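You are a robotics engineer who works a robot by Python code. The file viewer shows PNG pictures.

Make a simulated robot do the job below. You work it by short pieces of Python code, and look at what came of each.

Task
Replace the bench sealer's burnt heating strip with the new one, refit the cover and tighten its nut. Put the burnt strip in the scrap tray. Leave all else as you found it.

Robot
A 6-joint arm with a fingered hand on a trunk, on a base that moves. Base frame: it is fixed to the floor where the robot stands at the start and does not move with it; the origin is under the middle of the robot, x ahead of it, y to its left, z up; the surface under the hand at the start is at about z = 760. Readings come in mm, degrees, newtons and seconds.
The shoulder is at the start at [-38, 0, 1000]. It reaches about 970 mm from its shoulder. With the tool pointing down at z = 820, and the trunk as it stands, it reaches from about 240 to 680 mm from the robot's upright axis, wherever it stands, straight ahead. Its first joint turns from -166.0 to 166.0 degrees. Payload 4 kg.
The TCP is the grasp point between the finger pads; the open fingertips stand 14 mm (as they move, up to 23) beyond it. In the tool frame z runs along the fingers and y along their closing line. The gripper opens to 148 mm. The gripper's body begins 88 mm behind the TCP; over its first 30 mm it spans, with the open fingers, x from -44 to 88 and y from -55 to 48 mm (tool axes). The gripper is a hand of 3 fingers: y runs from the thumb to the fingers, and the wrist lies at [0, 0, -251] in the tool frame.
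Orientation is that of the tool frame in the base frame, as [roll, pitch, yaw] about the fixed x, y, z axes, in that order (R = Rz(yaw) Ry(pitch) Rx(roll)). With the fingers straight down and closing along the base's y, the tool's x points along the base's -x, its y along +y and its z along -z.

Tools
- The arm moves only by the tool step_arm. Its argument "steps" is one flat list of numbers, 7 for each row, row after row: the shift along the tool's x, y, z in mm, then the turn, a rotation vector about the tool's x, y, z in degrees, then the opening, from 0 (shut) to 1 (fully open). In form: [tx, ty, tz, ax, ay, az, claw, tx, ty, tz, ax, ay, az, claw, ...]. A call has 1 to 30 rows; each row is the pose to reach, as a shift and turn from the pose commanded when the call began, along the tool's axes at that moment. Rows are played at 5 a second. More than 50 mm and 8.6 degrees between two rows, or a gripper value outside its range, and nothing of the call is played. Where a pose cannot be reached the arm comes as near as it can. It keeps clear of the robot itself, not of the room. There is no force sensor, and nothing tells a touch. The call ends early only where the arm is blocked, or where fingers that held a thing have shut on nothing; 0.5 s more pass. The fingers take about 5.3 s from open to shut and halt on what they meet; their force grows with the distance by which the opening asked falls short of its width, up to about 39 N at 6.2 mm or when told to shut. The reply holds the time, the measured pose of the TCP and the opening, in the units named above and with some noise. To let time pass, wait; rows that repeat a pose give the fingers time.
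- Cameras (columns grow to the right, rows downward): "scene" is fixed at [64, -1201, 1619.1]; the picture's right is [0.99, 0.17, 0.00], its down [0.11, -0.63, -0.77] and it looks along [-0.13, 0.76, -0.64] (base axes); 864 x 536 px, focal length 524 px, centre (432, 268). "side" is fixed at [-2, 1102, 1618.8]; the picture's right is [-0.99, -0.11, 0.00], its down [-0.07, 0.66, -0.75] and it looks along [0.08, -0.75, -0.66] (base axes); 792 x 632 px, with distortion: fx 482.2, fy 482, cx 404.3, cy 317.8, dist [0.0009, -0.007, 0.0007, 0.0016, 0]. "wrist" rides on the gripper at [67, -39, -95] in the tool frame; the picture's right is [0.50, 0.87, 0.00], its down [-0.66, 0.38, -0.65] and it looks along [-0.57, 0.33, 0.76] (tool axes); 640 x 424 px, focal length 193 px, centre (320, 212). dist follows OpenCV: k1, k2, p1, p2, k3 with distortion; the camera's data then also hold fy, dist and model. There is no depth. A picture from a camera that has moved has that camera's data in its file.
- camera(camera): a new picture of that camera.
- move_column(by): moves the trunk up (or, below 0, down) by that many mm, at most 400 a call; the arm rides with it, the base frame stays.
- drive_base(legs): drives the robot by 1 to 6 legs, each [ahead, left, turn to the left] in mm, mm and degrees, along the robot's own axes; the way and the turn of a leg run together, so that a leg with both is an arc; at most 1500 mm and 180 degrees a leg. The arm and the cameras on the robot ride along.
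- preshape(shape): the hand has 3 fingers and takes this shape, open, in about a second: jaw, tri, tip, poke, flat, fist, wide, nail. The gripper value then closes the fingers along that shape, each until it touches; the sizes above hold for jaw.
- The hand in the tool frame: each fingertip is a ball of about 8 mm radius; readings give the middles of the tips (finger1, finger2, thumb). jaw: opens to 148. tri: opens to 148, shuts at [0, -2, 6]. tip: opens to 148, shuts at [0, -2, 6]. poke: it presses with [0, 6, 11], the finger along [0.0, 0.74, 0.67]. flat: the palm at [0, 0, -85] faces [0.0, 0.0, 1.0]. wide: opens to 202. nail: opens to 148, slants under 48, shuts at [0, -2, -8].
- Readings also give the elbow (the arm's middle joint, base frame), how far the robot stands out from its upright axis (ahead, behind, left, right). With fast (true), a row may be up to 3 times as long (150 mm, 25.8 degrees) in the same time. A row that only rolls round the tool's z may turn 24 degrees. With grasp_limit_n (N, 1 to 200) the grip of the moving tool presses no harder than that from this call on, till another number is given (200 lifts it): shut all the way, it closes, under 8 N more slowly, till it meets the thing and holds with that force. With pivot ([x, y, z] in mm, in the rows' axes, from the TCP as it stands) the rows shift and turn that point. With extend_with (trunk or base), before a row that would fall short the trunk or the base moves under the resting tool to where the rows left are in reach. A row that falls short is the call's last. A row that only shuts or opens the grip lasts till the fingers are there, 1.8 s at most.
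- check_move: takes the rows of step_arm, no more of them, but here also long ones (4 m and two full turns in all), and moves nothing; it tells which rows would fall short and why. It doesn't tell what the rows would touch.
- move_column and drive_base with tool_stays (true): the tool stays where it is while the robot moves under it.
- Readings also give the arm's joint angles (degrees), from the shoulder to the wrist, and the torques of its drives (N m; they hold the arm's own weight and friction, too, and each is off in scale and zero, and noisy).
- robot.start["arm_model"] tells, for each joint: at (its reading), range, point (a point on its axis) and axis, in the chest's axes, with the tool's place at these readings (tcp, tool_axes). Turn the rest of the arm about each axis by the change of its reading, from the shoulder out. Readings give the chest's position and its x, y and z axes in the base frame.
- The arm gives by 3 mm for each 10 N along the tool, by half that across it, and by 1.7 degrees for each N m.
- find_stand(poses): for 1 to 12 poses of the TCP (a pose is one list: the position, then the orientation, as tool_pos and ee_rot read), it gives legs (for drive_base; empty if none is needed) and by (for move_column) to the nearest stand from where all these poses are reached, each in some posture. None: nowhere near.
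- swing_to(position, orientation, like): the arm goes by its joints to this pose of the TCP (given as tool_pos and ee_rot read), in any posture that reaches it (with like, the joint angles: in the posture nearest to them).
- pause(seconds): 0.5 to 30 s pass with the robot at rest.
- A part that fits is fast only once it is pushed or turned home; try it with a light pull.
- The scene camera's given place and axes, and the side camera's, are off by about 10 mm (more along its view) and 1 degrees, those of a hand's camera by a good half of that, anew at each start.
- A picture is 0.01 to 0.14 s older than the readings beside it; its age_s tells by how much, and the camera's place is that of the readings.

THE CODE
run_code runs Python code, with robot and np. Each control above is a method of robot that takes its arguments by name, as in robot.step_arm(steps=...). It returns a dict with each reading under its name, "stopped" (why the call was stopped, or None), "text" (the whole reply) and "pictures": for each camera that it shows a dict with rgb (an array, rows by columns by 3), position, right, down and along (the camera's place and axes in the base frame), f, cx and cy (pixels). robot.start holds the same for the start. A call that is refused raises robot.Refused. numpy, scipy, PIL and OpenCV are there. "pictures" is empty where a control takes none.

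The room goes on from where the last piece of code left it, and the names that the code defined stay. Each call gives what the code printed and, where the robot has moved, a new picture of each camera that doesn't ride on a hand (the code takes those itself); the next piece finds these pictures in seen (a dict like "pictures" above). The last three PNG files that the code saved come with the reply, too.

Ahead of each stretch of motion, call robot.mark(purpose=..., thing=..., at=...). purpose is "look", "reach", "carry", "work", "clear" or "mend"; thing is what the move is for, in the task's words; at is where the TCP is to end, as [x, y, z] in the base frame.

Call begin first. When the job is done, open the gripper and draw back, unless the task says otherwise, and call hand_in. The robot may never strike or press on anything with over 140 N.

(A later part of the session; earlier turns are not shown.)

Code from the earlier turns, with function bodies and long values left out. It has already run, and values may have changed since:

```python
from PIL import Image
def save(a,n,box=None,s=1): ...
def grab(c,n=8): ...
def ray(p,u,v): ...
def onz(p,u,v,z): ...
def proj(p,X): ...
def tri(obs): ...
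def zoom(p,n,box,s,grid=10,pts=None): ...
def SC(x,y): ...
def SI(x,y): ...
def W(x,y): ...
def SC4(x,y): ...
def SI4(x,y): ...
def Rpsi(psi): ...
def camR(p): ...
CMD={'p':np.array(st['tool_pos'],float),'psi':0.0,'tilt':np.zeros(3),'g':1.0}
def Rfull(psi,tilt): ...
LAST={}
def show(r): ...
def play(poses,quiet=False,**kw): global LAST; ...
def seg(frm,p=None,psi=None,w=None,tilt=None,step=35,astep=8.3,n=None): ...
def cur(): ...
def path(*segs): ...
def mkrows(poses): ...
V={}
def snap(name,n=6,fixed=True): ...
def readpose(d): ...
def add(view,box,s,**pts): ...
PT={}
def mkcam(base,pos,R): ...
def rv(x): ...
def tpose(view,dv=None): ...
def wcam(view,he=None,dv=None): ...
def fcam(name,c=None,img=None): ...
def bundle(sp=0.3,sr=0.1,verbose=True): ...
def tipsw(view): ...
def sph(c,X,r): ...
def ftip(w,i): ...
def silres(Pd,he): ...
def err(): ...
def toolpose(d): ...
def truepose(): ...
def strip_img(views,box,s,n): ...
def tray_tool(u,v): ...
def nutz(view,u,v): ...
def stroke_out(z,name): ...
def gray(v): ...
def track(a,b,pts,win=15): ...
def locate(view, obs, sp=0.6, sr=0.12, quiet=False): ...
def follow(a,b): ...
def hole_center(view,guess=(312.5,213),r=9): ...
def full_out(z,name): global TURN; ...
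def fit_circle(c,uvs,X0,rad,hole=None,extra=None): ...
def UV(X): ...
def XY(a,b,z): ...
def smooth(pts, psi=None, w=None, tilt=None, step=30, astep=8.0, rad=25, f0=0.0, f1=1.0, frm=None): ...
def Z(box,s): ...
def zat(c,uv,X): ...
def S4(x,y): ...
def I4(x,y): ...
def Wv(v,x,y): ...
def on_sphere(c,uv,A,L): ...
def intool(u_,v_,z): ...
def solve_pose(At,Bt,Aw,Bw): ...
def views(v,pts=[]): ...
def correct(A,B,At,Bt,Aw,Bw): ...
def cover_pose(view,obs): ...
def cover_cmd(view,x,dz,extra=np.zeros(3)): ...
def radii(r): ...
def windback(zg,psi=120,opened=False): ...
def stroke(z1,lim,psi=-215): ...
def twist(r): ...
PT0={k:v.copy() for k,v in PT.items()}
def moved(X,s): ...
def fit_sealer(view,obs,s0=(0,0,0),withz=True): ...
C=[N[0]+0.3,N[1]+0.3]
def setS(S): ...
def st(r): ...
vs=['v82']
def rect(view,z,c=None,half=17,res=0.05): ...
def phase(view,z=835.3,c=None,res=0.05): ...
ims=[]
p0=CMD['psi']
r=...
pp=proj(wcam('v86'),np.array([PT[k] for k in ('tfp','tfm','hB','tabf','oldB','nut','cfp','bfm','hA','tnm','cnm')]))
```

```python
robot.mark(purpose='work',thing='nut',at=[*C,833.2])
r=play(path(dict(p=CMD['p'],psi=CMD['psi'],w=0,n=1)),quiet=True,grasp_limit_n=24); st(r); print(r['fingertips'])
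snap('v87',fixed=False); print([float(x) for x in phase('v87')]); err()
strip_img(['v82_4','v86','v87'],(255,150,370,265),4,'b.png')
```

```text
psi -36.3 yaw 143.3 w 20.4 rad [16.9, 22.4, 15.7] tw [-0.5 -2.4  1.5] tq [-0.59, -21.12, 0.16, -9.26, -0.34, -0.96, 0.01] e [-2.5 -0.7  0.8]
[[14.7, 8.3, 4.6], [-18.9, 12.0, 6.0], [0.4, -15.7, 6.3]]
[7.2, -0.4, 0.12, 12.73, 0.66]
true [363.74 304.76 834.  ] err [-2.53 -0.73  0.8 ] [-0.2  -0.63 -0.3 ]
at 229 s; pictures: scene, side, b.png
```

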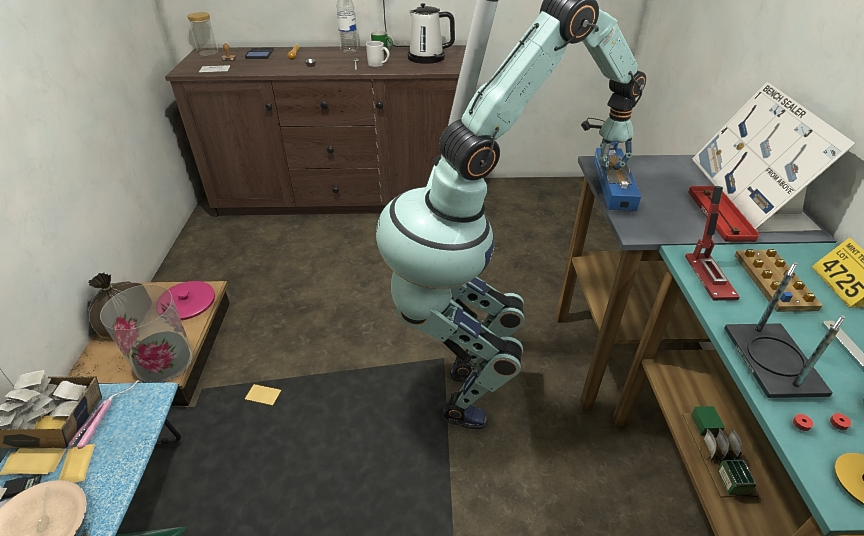

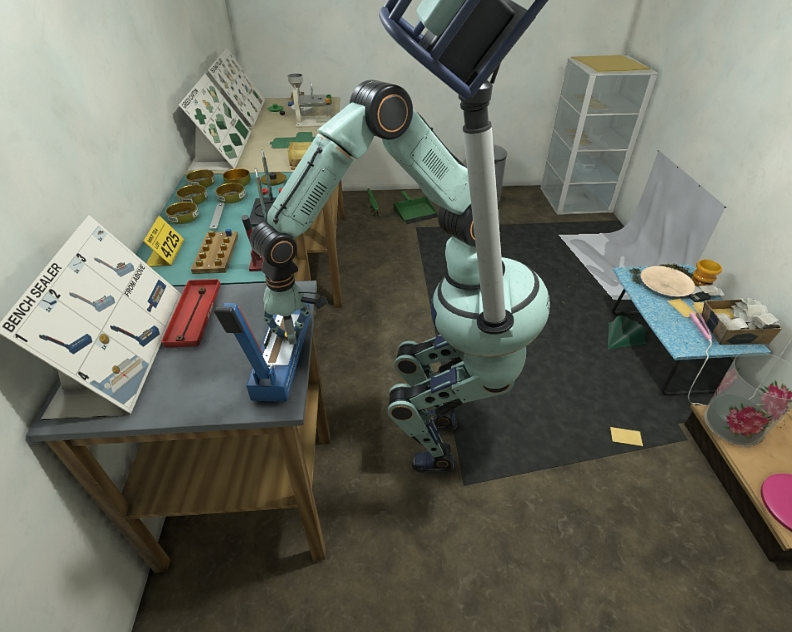

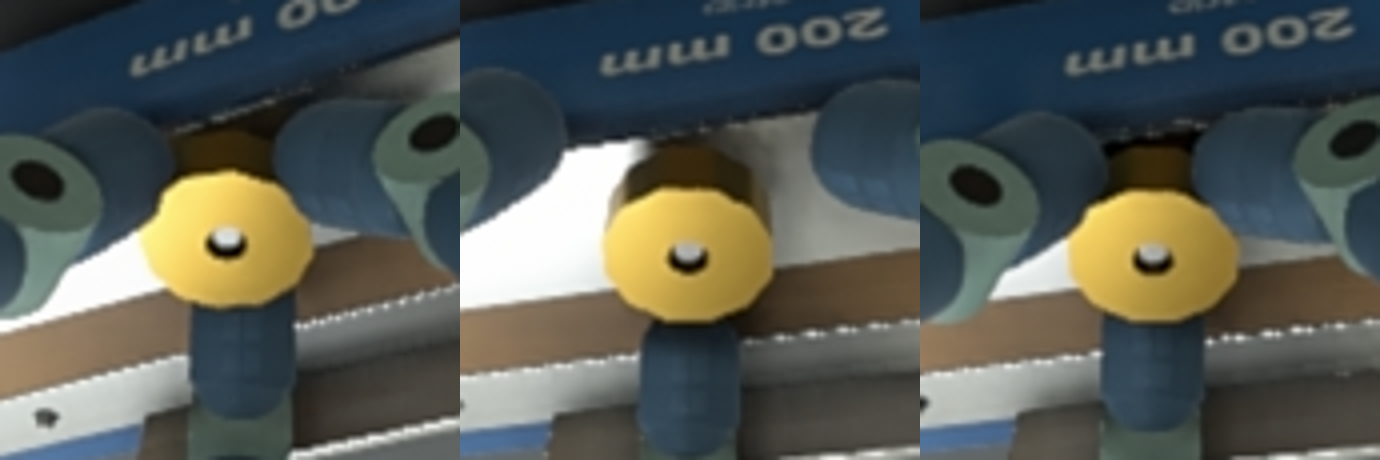

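```python
ph=7.2; vs=['v87']
for k,da in enumerate((16,10,10)):
    r=play(path(dict(p=CMD['p'],psi=CMD['psi']-da,w=0,n=1)),quiet=True)
    st(r); vs.append('v88_%d'%k); snap(vs[-1],fixed=False); q=phase(vs[-1]); d=(ph-q[0]+8)%30-8; ph=q[0]; print(r['fingertips'],[float(x) for x in q],'turned',round(d,1))
    if r['stopped'] or r['grip_width']<18.5 or abs(twist(r).mean())>9 or min(t[2] for t in r['fingertips'])<1.5 or r['joint torques'][6]>0.32: break
strip_img(vs[-3:],(255,150,370,265),4,'b.png')
```

```text
psi -52.3 yaw 127.5 w 19.6 rad [17.1, 19.7, 15.3] tw [-16.5 -13.4   4.1] tq [-1.81, -21.14, -0.1, -10.04, 0.35, -1.23, 0.07] e [-3.7 -1.2  1.1]
[[16.6, 4.0, 5.0], [-14.3, 13.5, 5.4], [1.1, -15.3, 5.0]] [8.6, -0.64, 0.05, 12.82, 1.03] turned -1.4
psi -62.3 yaw 117.7 w 19.4 rad [18.0, 19.2, 15.3] tw [-23.3 -15.    4.1] tq [-0.76, -22.25, -0.23, -9.88, 0.41, -1.39, 0.15] e [-3.3 -1.5  0.9]
[[17.9, 2.1, 5.2], [-13.6, 13.6, 4.8], [1.1, -15.3, 5.0]] [7.5, 0.06, -0.2, 12.8, 1.07] turned 1.1
at 230 s; pictures: scene, side, b.png
```

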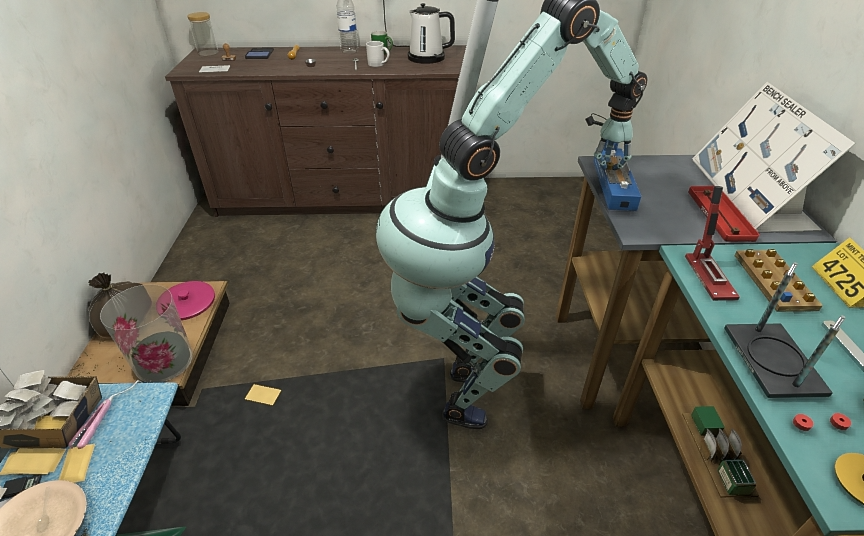

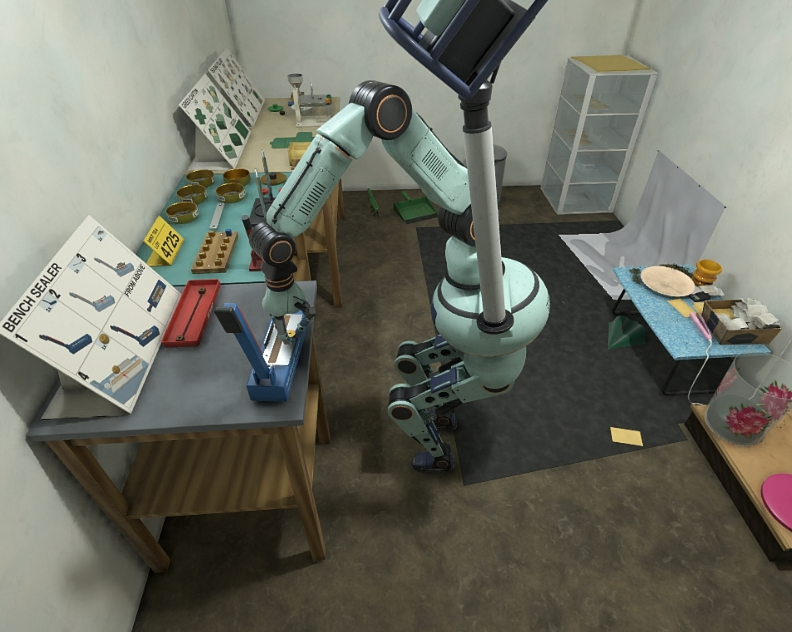

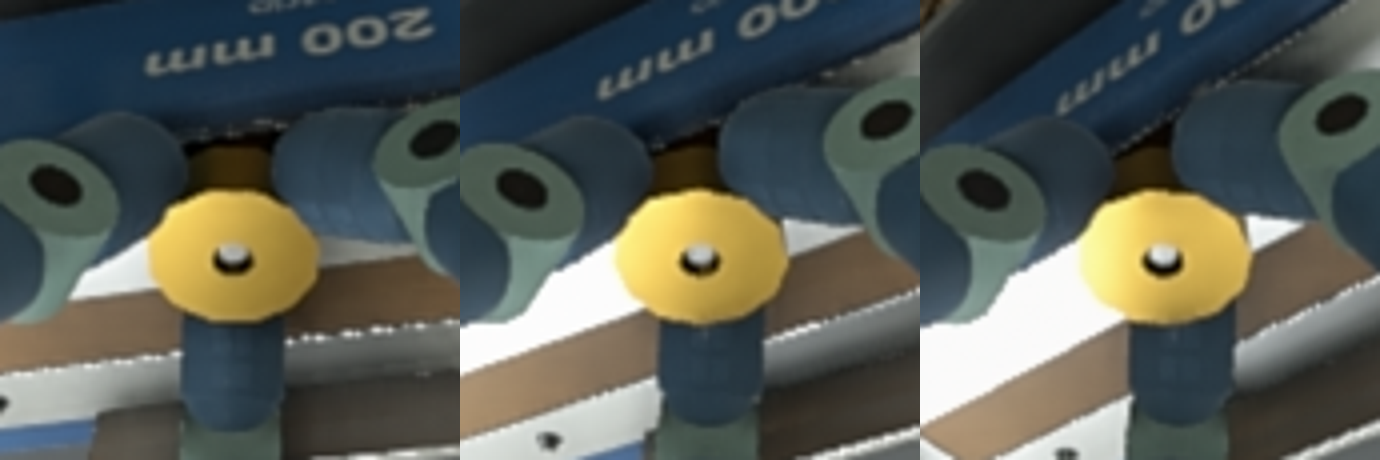

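```python
for k,da in enumerate((10,10)):
    r=play(path(dict(p=CMD['p'],psi=CMD['psi']-da,w=0,n=1)),quiet=True)
    st(r); vs.append('v89_%d'%k); snap(vs[-1],fixed=False); q=phase(vs[-1]); d=(ph-q[0]+8)%30-8; ph=q[0]; print(r['fingertips'],[float(x) for x in q],'turned',round(d,1))
    if r['stopped'] or r['grip_width']<18 or abs(twist(r)).max()>32 or min(t[2] for t in r['fingertips'])<1.5 or r['joint torques'][6]>0.32: break
strip_img(vs[-3:],(255,150,370,265),4,'b.png')
```

```text
psi -72.3 yaw 107.9 w 19.2 rad [15.0, 19.3, 14.2] tw [ -6.9 -14.8  -1.6] tq [0.67, -21.28, -0.12, -8.04, -0.94, 0.18, 0.2] e [-3.5  1.7  0.5]
[[13.8, 5.9, 4.2], [-13.7, 13.6, 5.7], [-0.4, -14.2, 5.8]] [6.6, -0.86, 0.29, 12.7, 1.22] turned 0.9
psi -82.3 yaw 98.4 w 19.2 rad [15.0, 19.3, 14.2] tw [ -6.9 -17.7  -1.6] tq [1.13, -21.4, -0.46, -6.32, -0.89, 1.45, 0.33] e [-3.5  2.   0. ]
[[13.8, 5.9, 4.2], [-13.0, 14.3, 5.0], [-0.4, -14.2, 5.8]] [3.7, -1.35, 0.33, 12.61, 1.09] turned 2.9
at 232 s; pictures: scene, side, b.png
```

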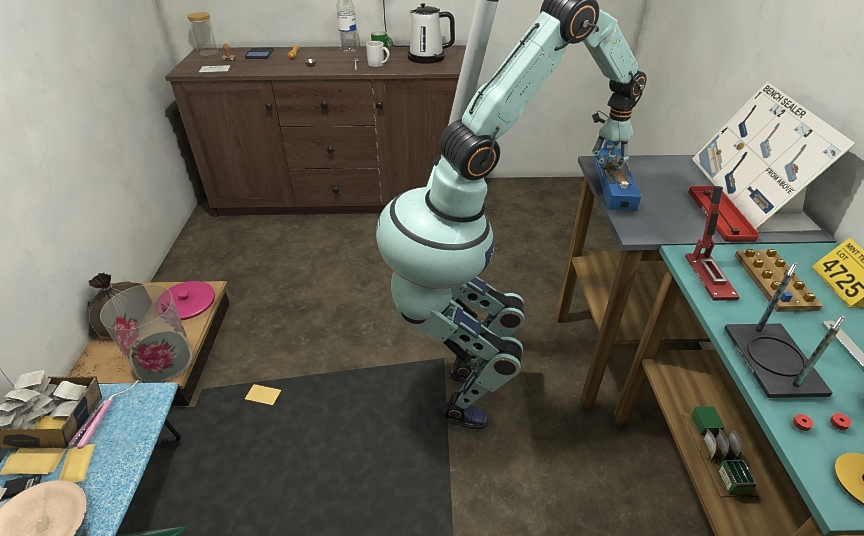

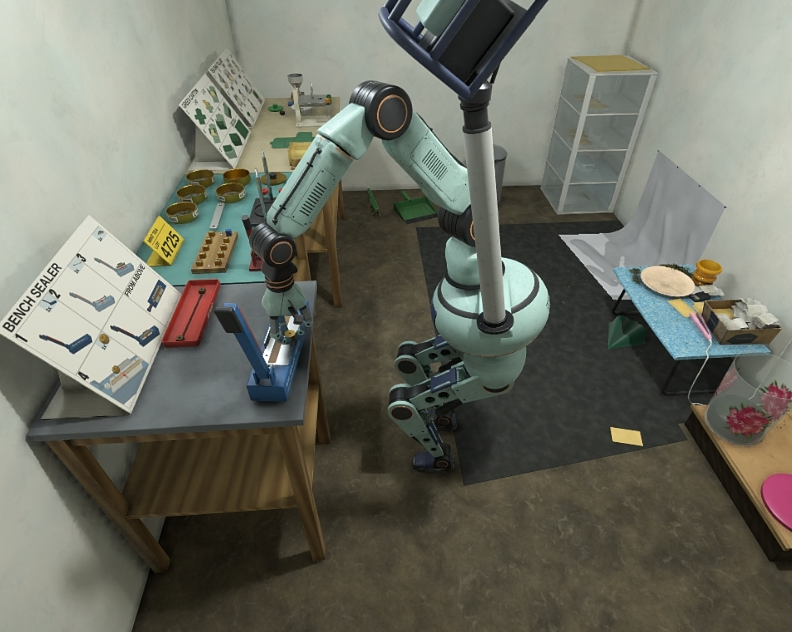

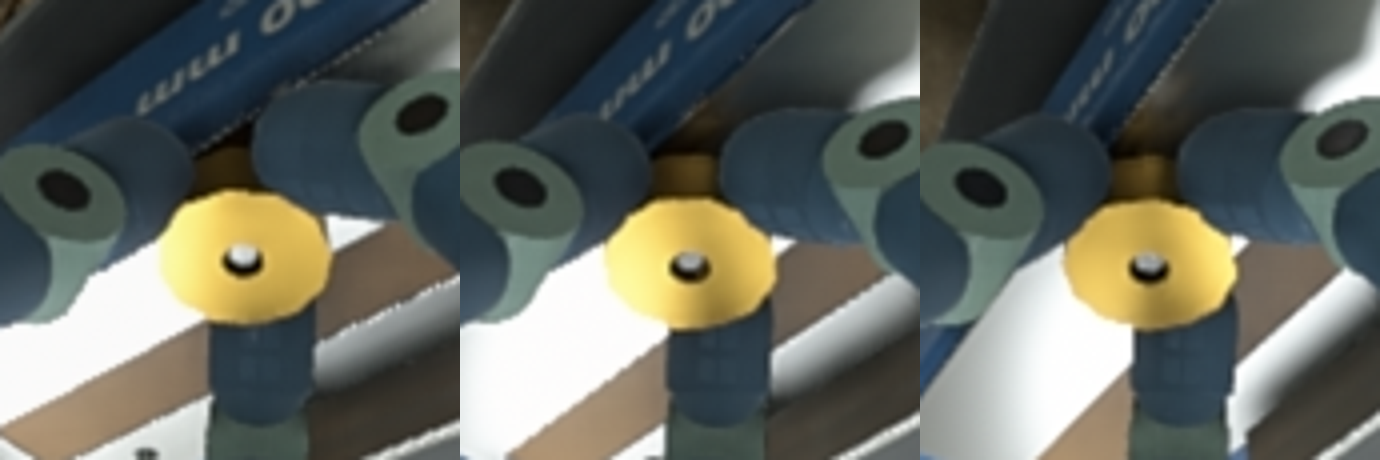

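```python
r=play(path(dict(p=CMD['p'],psi=CMD['psi']-10,w=0,n=1)),quiet=True)
st(r); vs.append('v90'); snap(vs[-1],fixed=False); q=phase(vs[-1]); d=(ph-q[0]+8)%30-8; ph=q[0]; print(r['fingertips'],[float(x) for x in q],'turned',round(d,1))
strip_img(vs[-3:],(255,150,370,265),4,'b.png')
pp=proj(wcam('v90'),np.array([PT[k] for k in ('tfp','tfm','hB','tabf','oldB','nut','cfp','bfm','hA','tnm','cnm','oldA')]))
zoom(V['v90']['wrist'],'a.png',(0,0,640,424),2,grid=40,pts=pp)
```

```text
psi -92.3 yaw 87.7 w 15.4 rad [18.0, 14.8, 12.2] tw [ 118.6 -282.5    2.3] tq [0.11, -25.12, -0.36, -14.79, -1.28, -2.63, -0.13] e [-7. -1.  0.]
[[-15.4, 9.4, -11.7], [-10.0, -10.9, -2.4], [0.5, -12.2, 3.8]] [0.7, 0.78, -0.36, 12.67, 2.0] turned 3.0
at 232 s; pictures: scene, side, b.png, a.png
```

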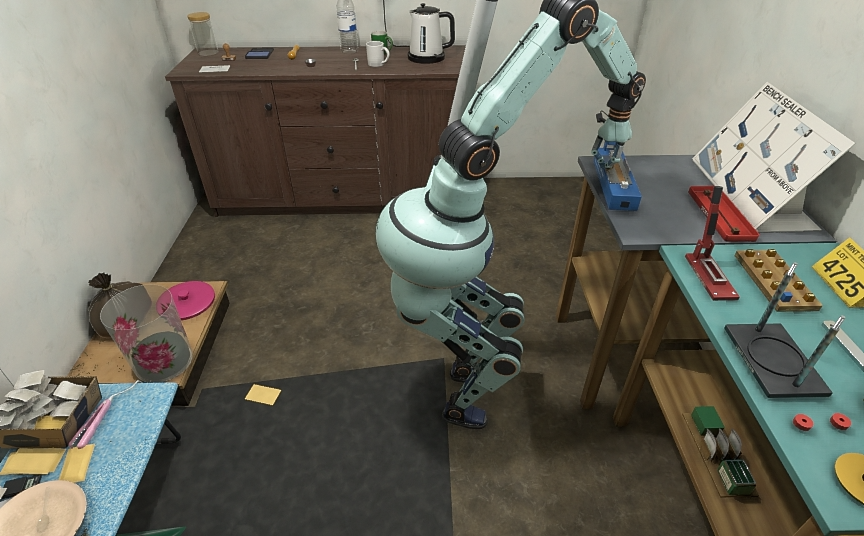

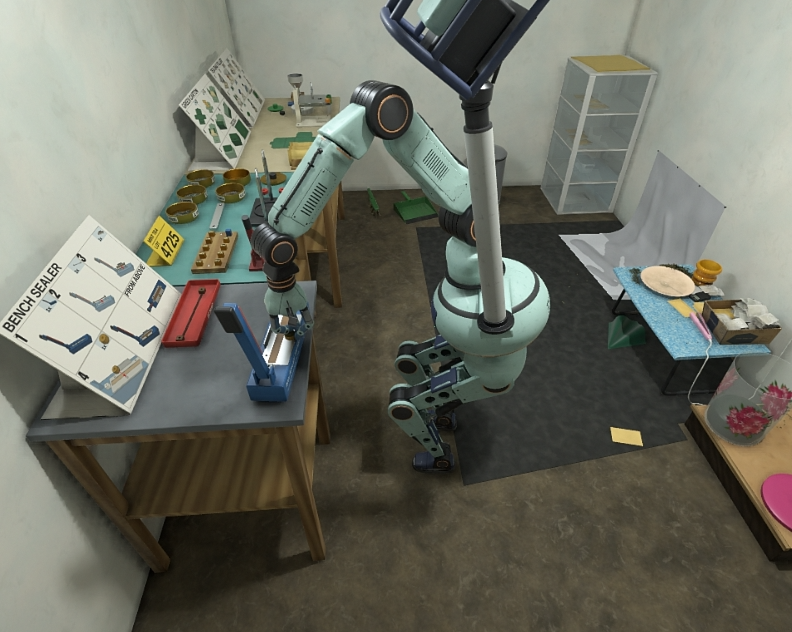

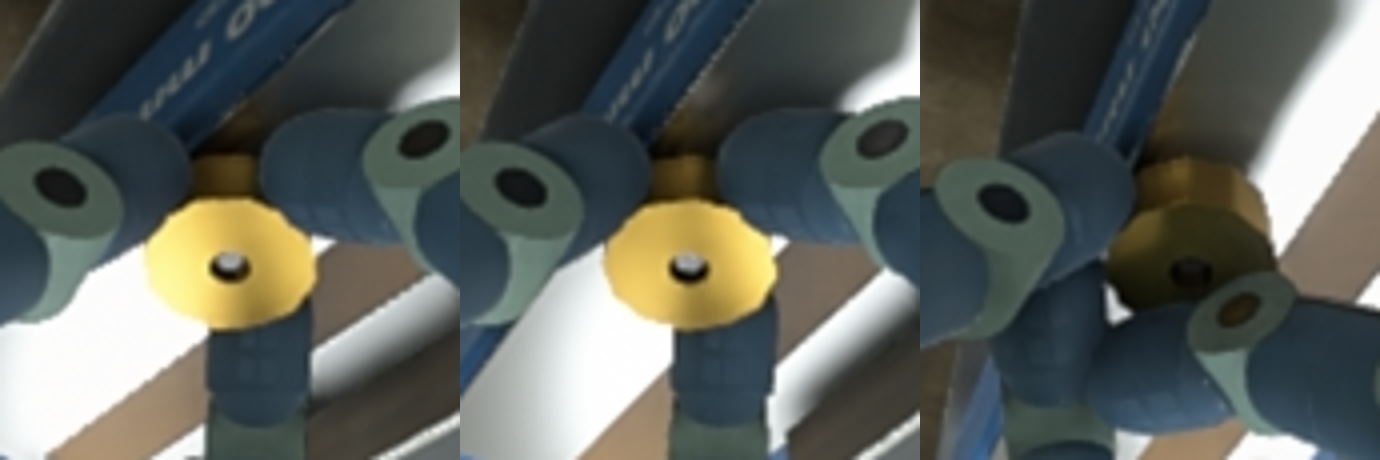

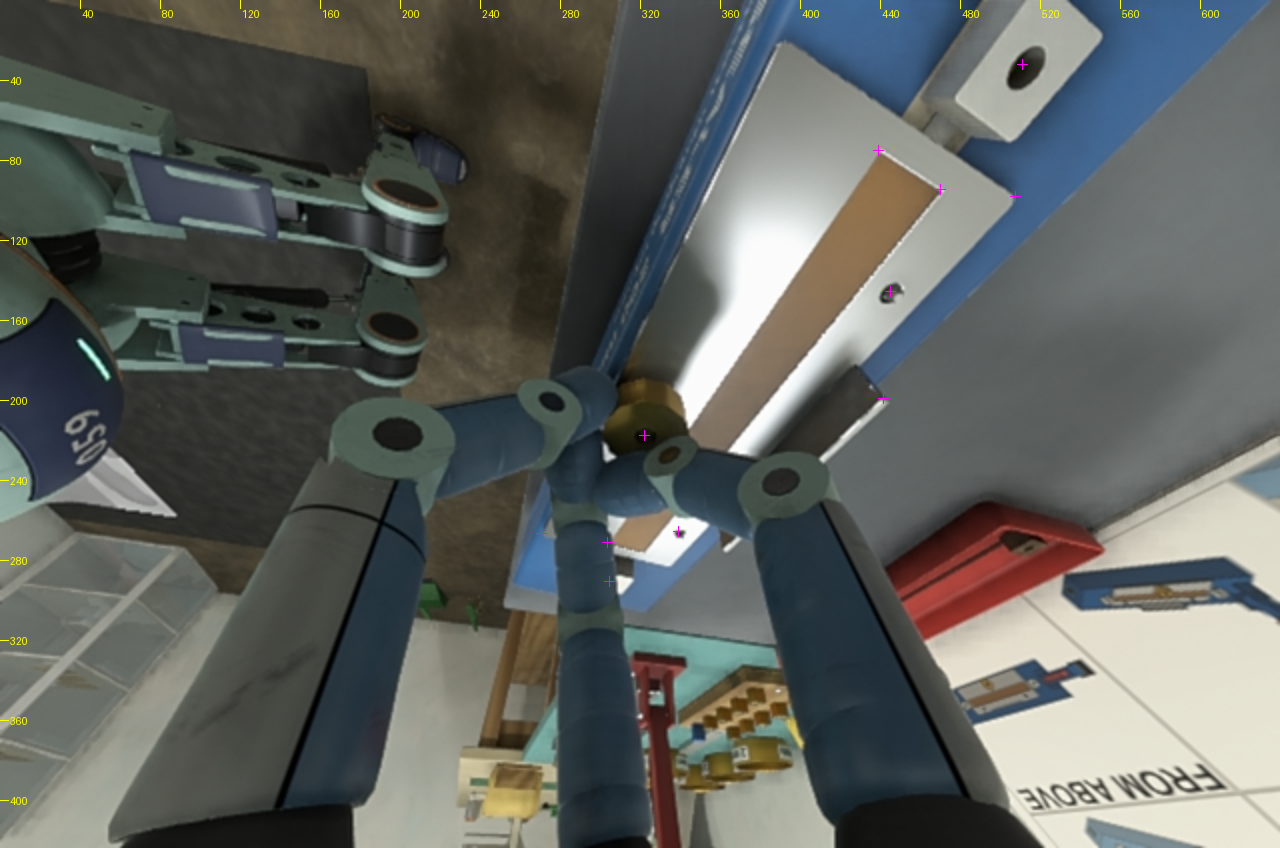

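```python
robot.mark(purpose='mend',thing='nut',at=[*C,833.4])
p0=CMD['psi']
r=play(path(dict(p=[*C,838],psi=p0,w=42,n=1),dict(p=[*C,838],psi=p0,w=42,n=1)),quiet=True); st(r)
if min(radii(r))<24.5:
    r=play(path(dict(p=[*C,838],psi=p0,w=42,n=1)),quiet=True); st(r)
if min(radii(r))>=24.5 and not r['stopped']:
    r=play(path(dict(p=[*C,833.4],psi=p0+24,w=42,n=3)),quiet=True); st(r)
snap('v91',fixed=False); print([float(x) for x in phase('v91')]); err()
for v,z in (('v69',839.7),('v70',838.3),('v71',838.3),('v72',837.3),('v73',837.3),('v74',836.4),('v75',836.4),('v76',835.9),('v5',835.3),('v6',835.5)):
    print(v,[float(x) for x in phase(v,z=z,c=PT0['nut'][:2])])
strip_img(['v86','v91'],(255,150,370,265),5,'b.png')
```

```text
psi -92.3 yaw 87.3 w 41.7 rad [13.9, 31.2, 29.6] tw [14.1  0.9  0.6] tq [-1.84, -13.39, -0.36, -6.6, 0.91, -2.09, -0.12] e [-2.1 -2.9  4.5]
psi -92.3 yaw 87.6 w 44.6 rad [36.3, 29.0, 30.2] tw [-1.4 -1.9 -0.2] tq [-1.2, -21.92, -0.33, -8.58, 0.08, -0.02, -0.08] e [-1.9 -0.6  0. ]
psi -68.3 yaw 111.5 w 42.5 rad [29.4, 29.4, 30.2] tw [ 0.2  0.9 -0.2] tq [-1.13, -20.49, -0.25, -7.06, 0.06, -0.37, -0.05] e [-1.2 -0.6  0.7]
[1.2, 0.61, 0.23, 12.62, 1.11]
true [365.03 304.93 834.05] err [-1.25 -0.56  0.65] [-0.04 -0.07 -0.17]
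v69 [24.9, 0.1, -0.02, 12.53, 1.21]
v70 [22.6, 0.21, -0.16, 12.51, 1.55]
v71 [23.4, -0.22, 0.13, 12.55, 0.96]
v72 [22.6, -0.01, -0.32, 12.61, 1.55]
v73 [20.9, -0.3, 0.14, 12.57, 0.97]
v74 [18.7, -1.1, 0.78, 12.63, 1.47]
v75 [18.4, -0.44, 0.33, 12.62, 0.87]
v76 [20.5, 0.3, -0.97, 12.81, 1.11]
v5 [26.3, -0.25, 0.25, 12.62, 2.61]
v6 [14.0, 0.13, -0.24, 12.62, 2.84]
at 235 s; pictures: scene, side, b.png
```

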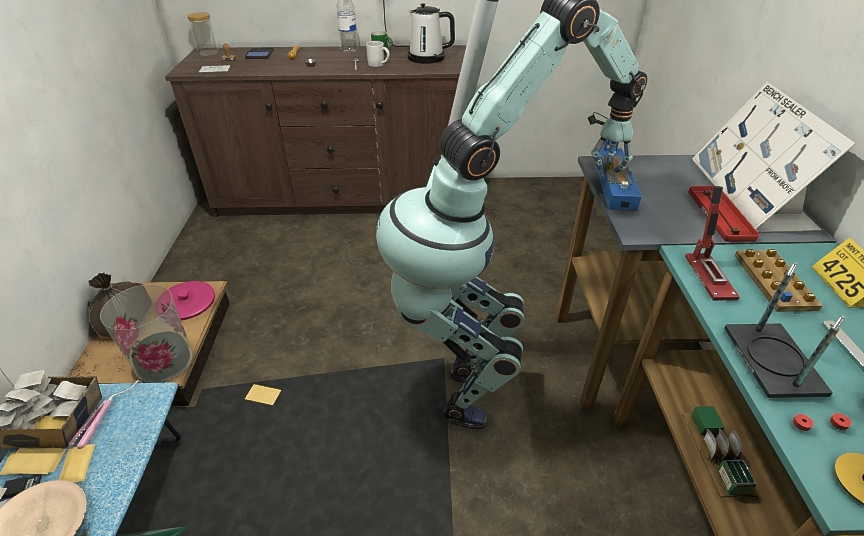

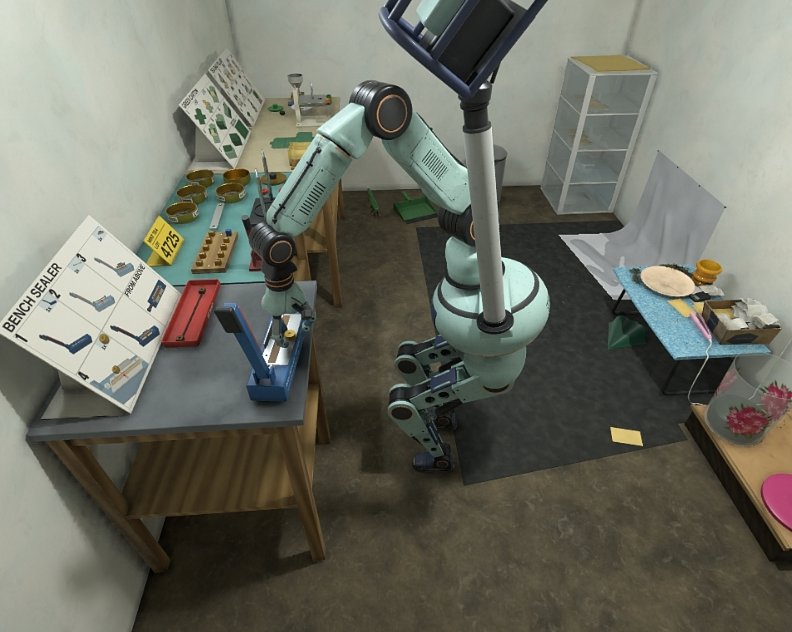

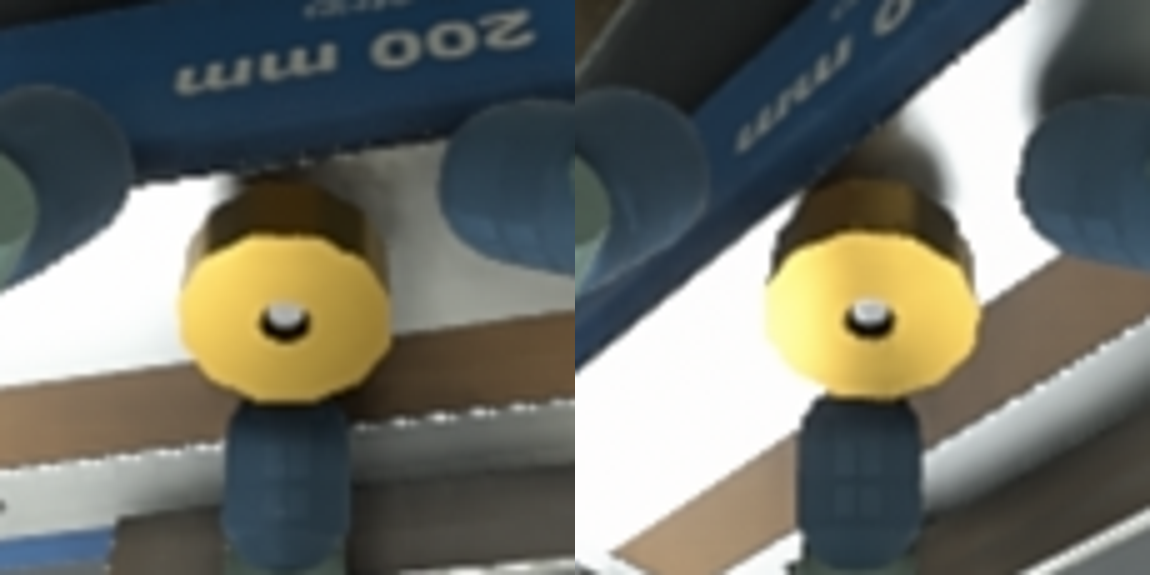

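```python
C=[367.0,305.7]
robot.mark(purpose='work',thing='nut',at=[*C,833.6])
r=play(path(dict(p=[*C,833.6],psi=CMD['psi'],w=0,n=1),dict(p=[*C,833.6],psi=CMD['psi'],w=0,n=1)),quiet=True,grasp_limit_n=32); st(r); print(r['fingertips'])
snap('v92',fixed=False); q=phase('v92'); print([float(x) for x in q]); ph=q[0]; vs=['v92']
ok=lambda r: not(r['stopped'] or r['grip_width']<17.5 or abs(twist(r)).max()>30 or min(t[2] for t in r['fingertips'])<1.0 or r['joint torques'][6]>0.36)
for k,da in enumerate((14,8,8)):
    if not ok(r): break
    r=play(path(dict(p=CMD['p'],psi=CMD['psi']-da,w=0,n=1)),quiet=True)
    st(r); vs.append('v92_%d'%k); snap(vs[-1],fixed=False); q=phase(vs[-1]); d=(ph-q[0]+8)%30-8; ph=q[0]; print(r['fingertips'],[float(x) for x in q],'turned',round(d,1))
strip_img(vs[-3:],(255,150,370,265),4,'b.png')
```

```text
psi -68.3 yaw 111.5 w 23.6 rad [18.6, 17.5, 17.1] tw [-5.2 -7.8 -0.3] tq [-1.53, -22.02, -0.32, -7.64, 0.46, -0.31, 0.05] e [-2.1 -0.4 -0.5]
[[16.9, 7.8, 5.9], [-13.8, 10.7, 4.2], [-0.1, -17.1, 3.4]]
[1.1, -0.42, 0.42, 12.74, 1.01]
psi -82.3 yaw 97.6 w 23.6 rad [18.0, 17.9, 16.2] tw [-12.9 -18.8  -1.8] tq [-2.17, -21.63, -0.32, -9.26, 0.35, -0.56, 0.02] e [-2.9 -0.6 -0.9]
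[[17.2, 5.3, 3.8], [-11.8, 13.5, 4.6], [-0.5, -16.2, 3.9]] [0.6, -1.02, 0.05, 12.7, 0.93] turned 0.5
psi -90.3 yaw 89.8 w 23.7 rad [17.5, 16.8, 16.2] tw [-18.4 -13.3  -1.8] tq [-0.16, -21.89, -0.04, -8.38, -0.26, 0.26, 0.11] e [-2.6 -0.6 -0.9]
[[17.1, 3.5, 3.2], [-12.2, 11.5, 3.7], [-0.5, -16.2, 3.9]] [1.1, -0.62, 0.11, 12.71, 0.88] turned -0.5
psi -98.3 yaw 82.1 w 23.7 rad [16.6, 17.9, 16.2] tw [ -9.9 -10.9  -1.8] tq [-0.81, -23.71, -0.35, -8.75, 0.26, -0.11, 0.15] e [-1.8 -0.3 -1.1]
[[15.6, 5.7, 3.6], [-13.5, 11.7, 5.3], [-0.5, -16.2, 3.9]] [0.3, -0.05, 0.35, 12.66, 1.18] turned 0.8
at 239 s; pictures: scene, side, b.png
```

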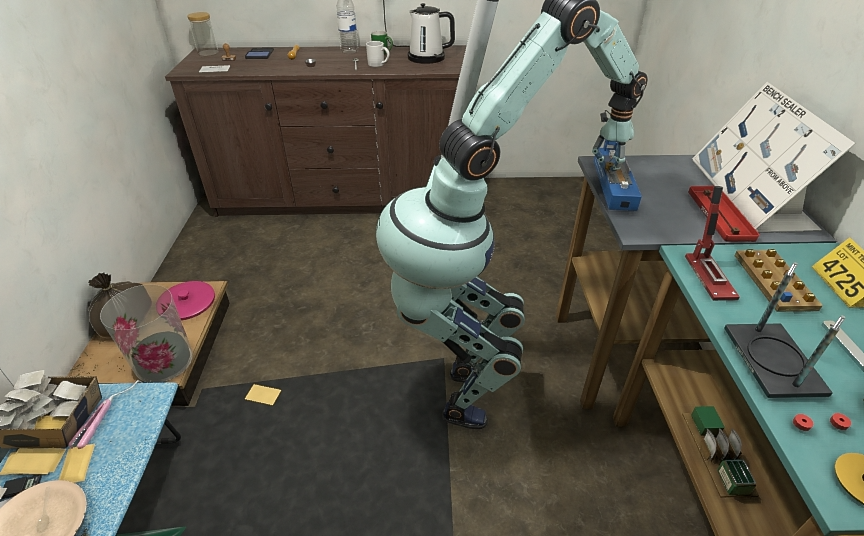

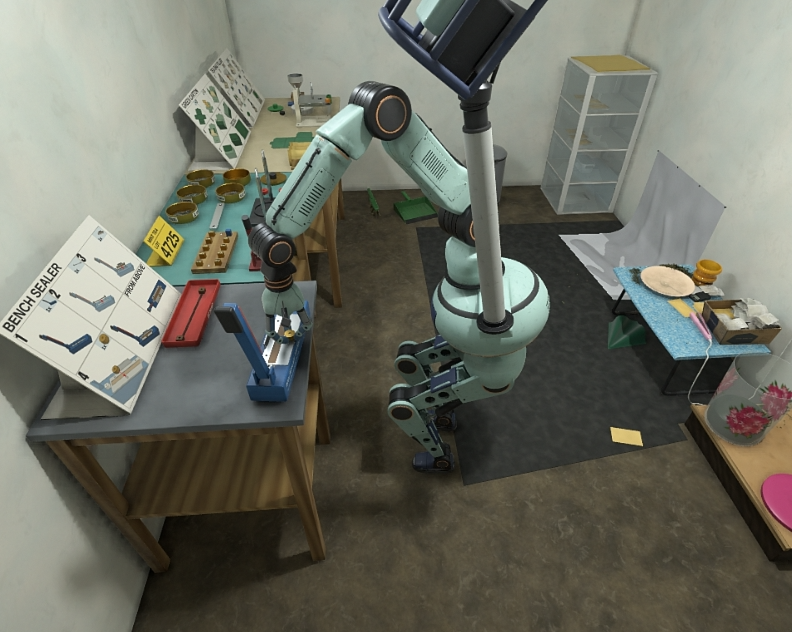

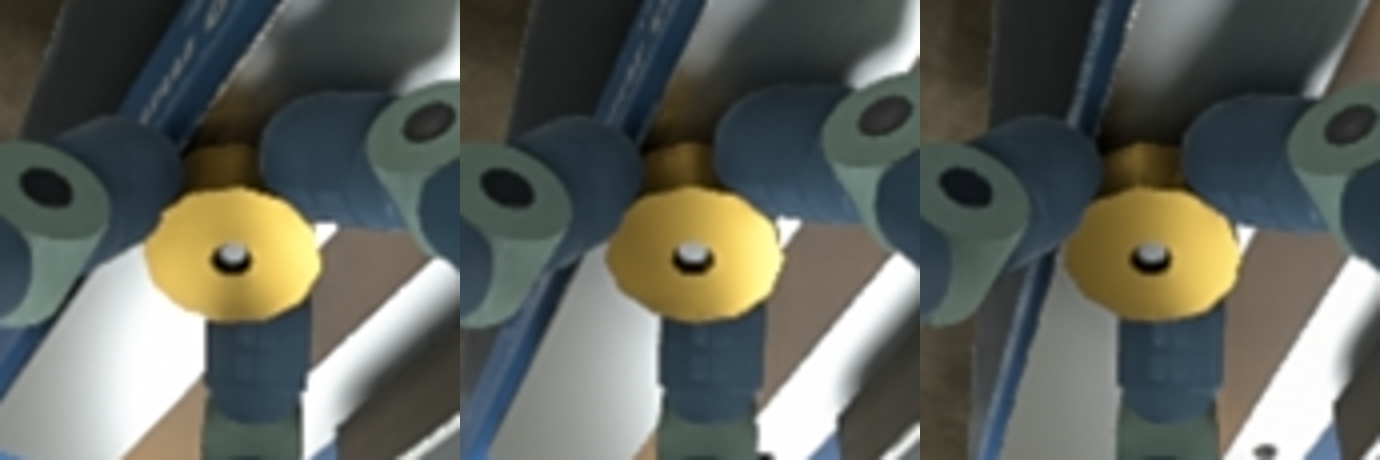

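```python
r=play(path(dict(p=CMD['p'],psi=CMD['psi']-16,w=0,n=1)),quiet=True)
st(r); vs.append('v93'); snap(vs[-1],fixed=False); q=phase(vs[-1]); d=(ph-q[0]+8)%30-8; ph=q[0]; print(r['fingertips'],[float(x) for x in q],'turned',round(d,1))
strip_img(vs[-3:],(255,150,370,265),4,'b.png')
```

```text
psi -114.3 yaw 65.9 w 23.0 rad [14.4, 18.4, 16.2] tw [-16.3 -15.   -1.8] tq [0.31, -23.2, -0.42, -5.69, -0.46, 2.11, 0.23] e [ 0.4  1.9 -0.1]
[[14.0, 3.4, 4.0], [-13.0, 13.0, 5.6], [-0.5, -16.2, 3.9]] [28.7, 0.92, -0.31, 12.68, 1.75] turned 1.6
at 239 s; pictures: scene, side, b.png
```

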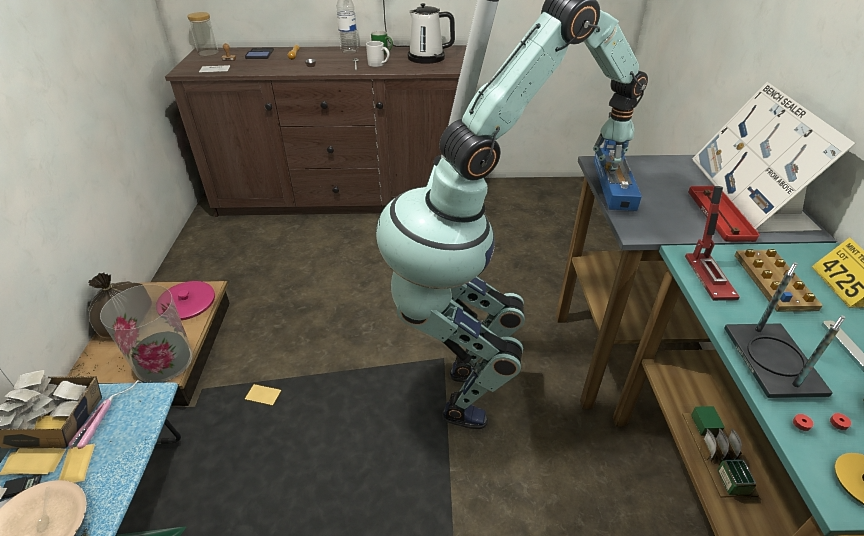

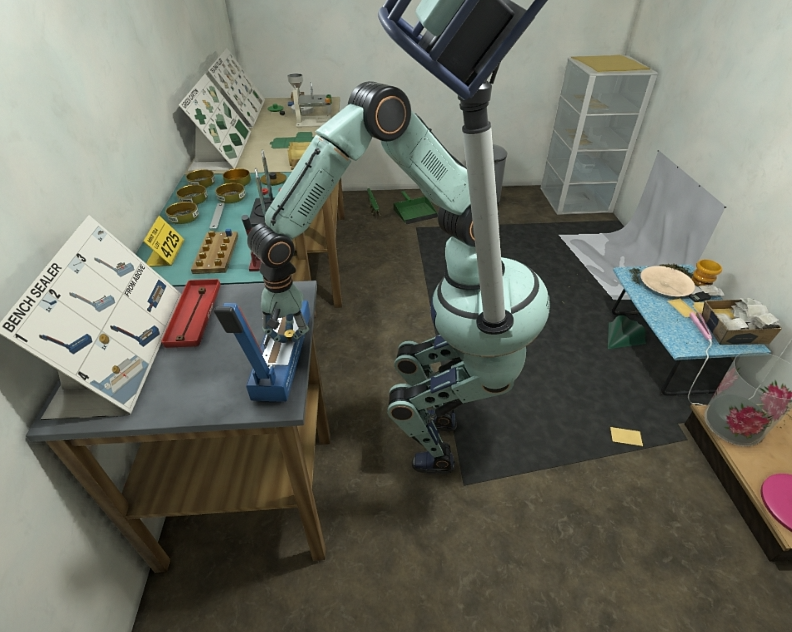

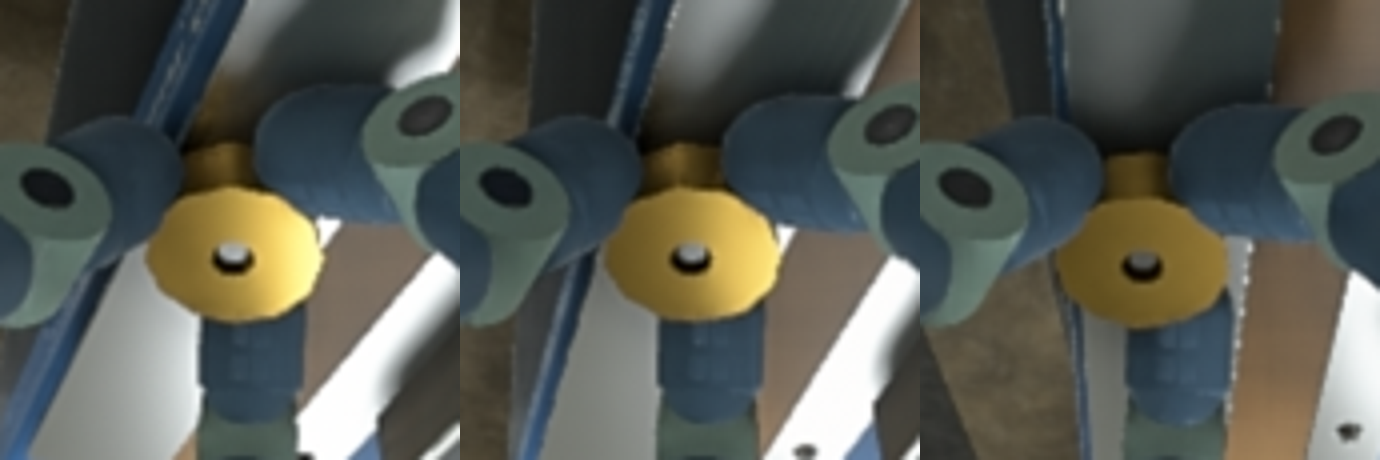

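```python
robot.mark(purpose='clear',thing='nut',at=[390,200,945])
r=play(path(dict(p=CMD['p'],psi=CMD['psi'],w=42,n=1)),quiet=True); st(r)
snap('v94',fixed=False); print([float(x) for x in phase('v94')])
if min(radii(r))>=24.5:
    P=smooth([[*C,895],[390,200,945]],psi=-100,w=80,f0=0.25)
    print([(q[0].round(0).tolist(),round(float(q[1])),round(float(q[3]),2)) for q in P])
    c=robot.check_move(steps=mkrows(P))['text']; print(c[:200])
    if c.startswith('every row'):
        r=play(P,grasp_limit_n=200)
snap('v95')
Image.fromarray(V['v95']['wrist']['rgb']).resize((1280,848),Image.BICUBIC).save('a.png')
a=Image.fromarray(V['v95']['scene']['rgb']).crop((570,70,790,290)).resize((770,770),Image.BICUBIC)
b=Image.fromarray(V['v95']['side']['rgb']).crop((145,245,335,435)).resize((770,770),Image.BICUBIC)
Image.fromarray(np.hstack([np.array(a),np.array(b)])).save('b.png')
```

```text
psi -114.3 yaw 65.4 w 42.9 rad [30.0, 28.7, 28.9] tw [ 1.4 -0.3  0.2] tq [-1.7, -20.91, -0.21, -8.23, 0.01, -0.15, -0.05] e [-2.1 -0.7  1.2]
[28.8, -0.79, -0.29, 12.76, 1.23]
[([367.0, 306.0, 845.0], -114, 0.28), ([367.0, 306.0, 866.0], -114, 0.28), ([368.0, 300.0, 891.0], -112, 0.33), ([373.0, 278.0, 908.0], -110, 0.37), ([379.0, 252.0, 920.0], -107, 0.41), ([384.0, 229.0, 931.0], -105, 0.46), ([388.0, 211.0, 940.0], -102, 0.5), ([390.0, 200.0, 945.0], -100, 0.54)]
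every row is in reach
fingertips at the last pose, as now bent (base frame): [[408.0, 223.0, 939.0], [399.0, 172.0, 940.0], [360.0, 205.0, 939.0]]
{'stopped': None, 'clock': 242.6, 'tool_pos': [387.2, 199.1, 944.9], 'ee_rot': [179.8, 0.1, 79.7], 'grip_width': 80.2, 'fingertips': [[41.4, 23.4, 5.7], [-41.1, 24.0, 6.2], [-0.2, -48.3, 6.6]], 'joint angles': [-27.7, 8.3, 0.0, 102.9, -6.3, 58.8, 40.9], 'joint torques': [-1.29, -17.15, 0.5, -9.69, -0.05, -0.01, -0.09]}
at 243 s; pictures: scene, side, a.png, b.png
```

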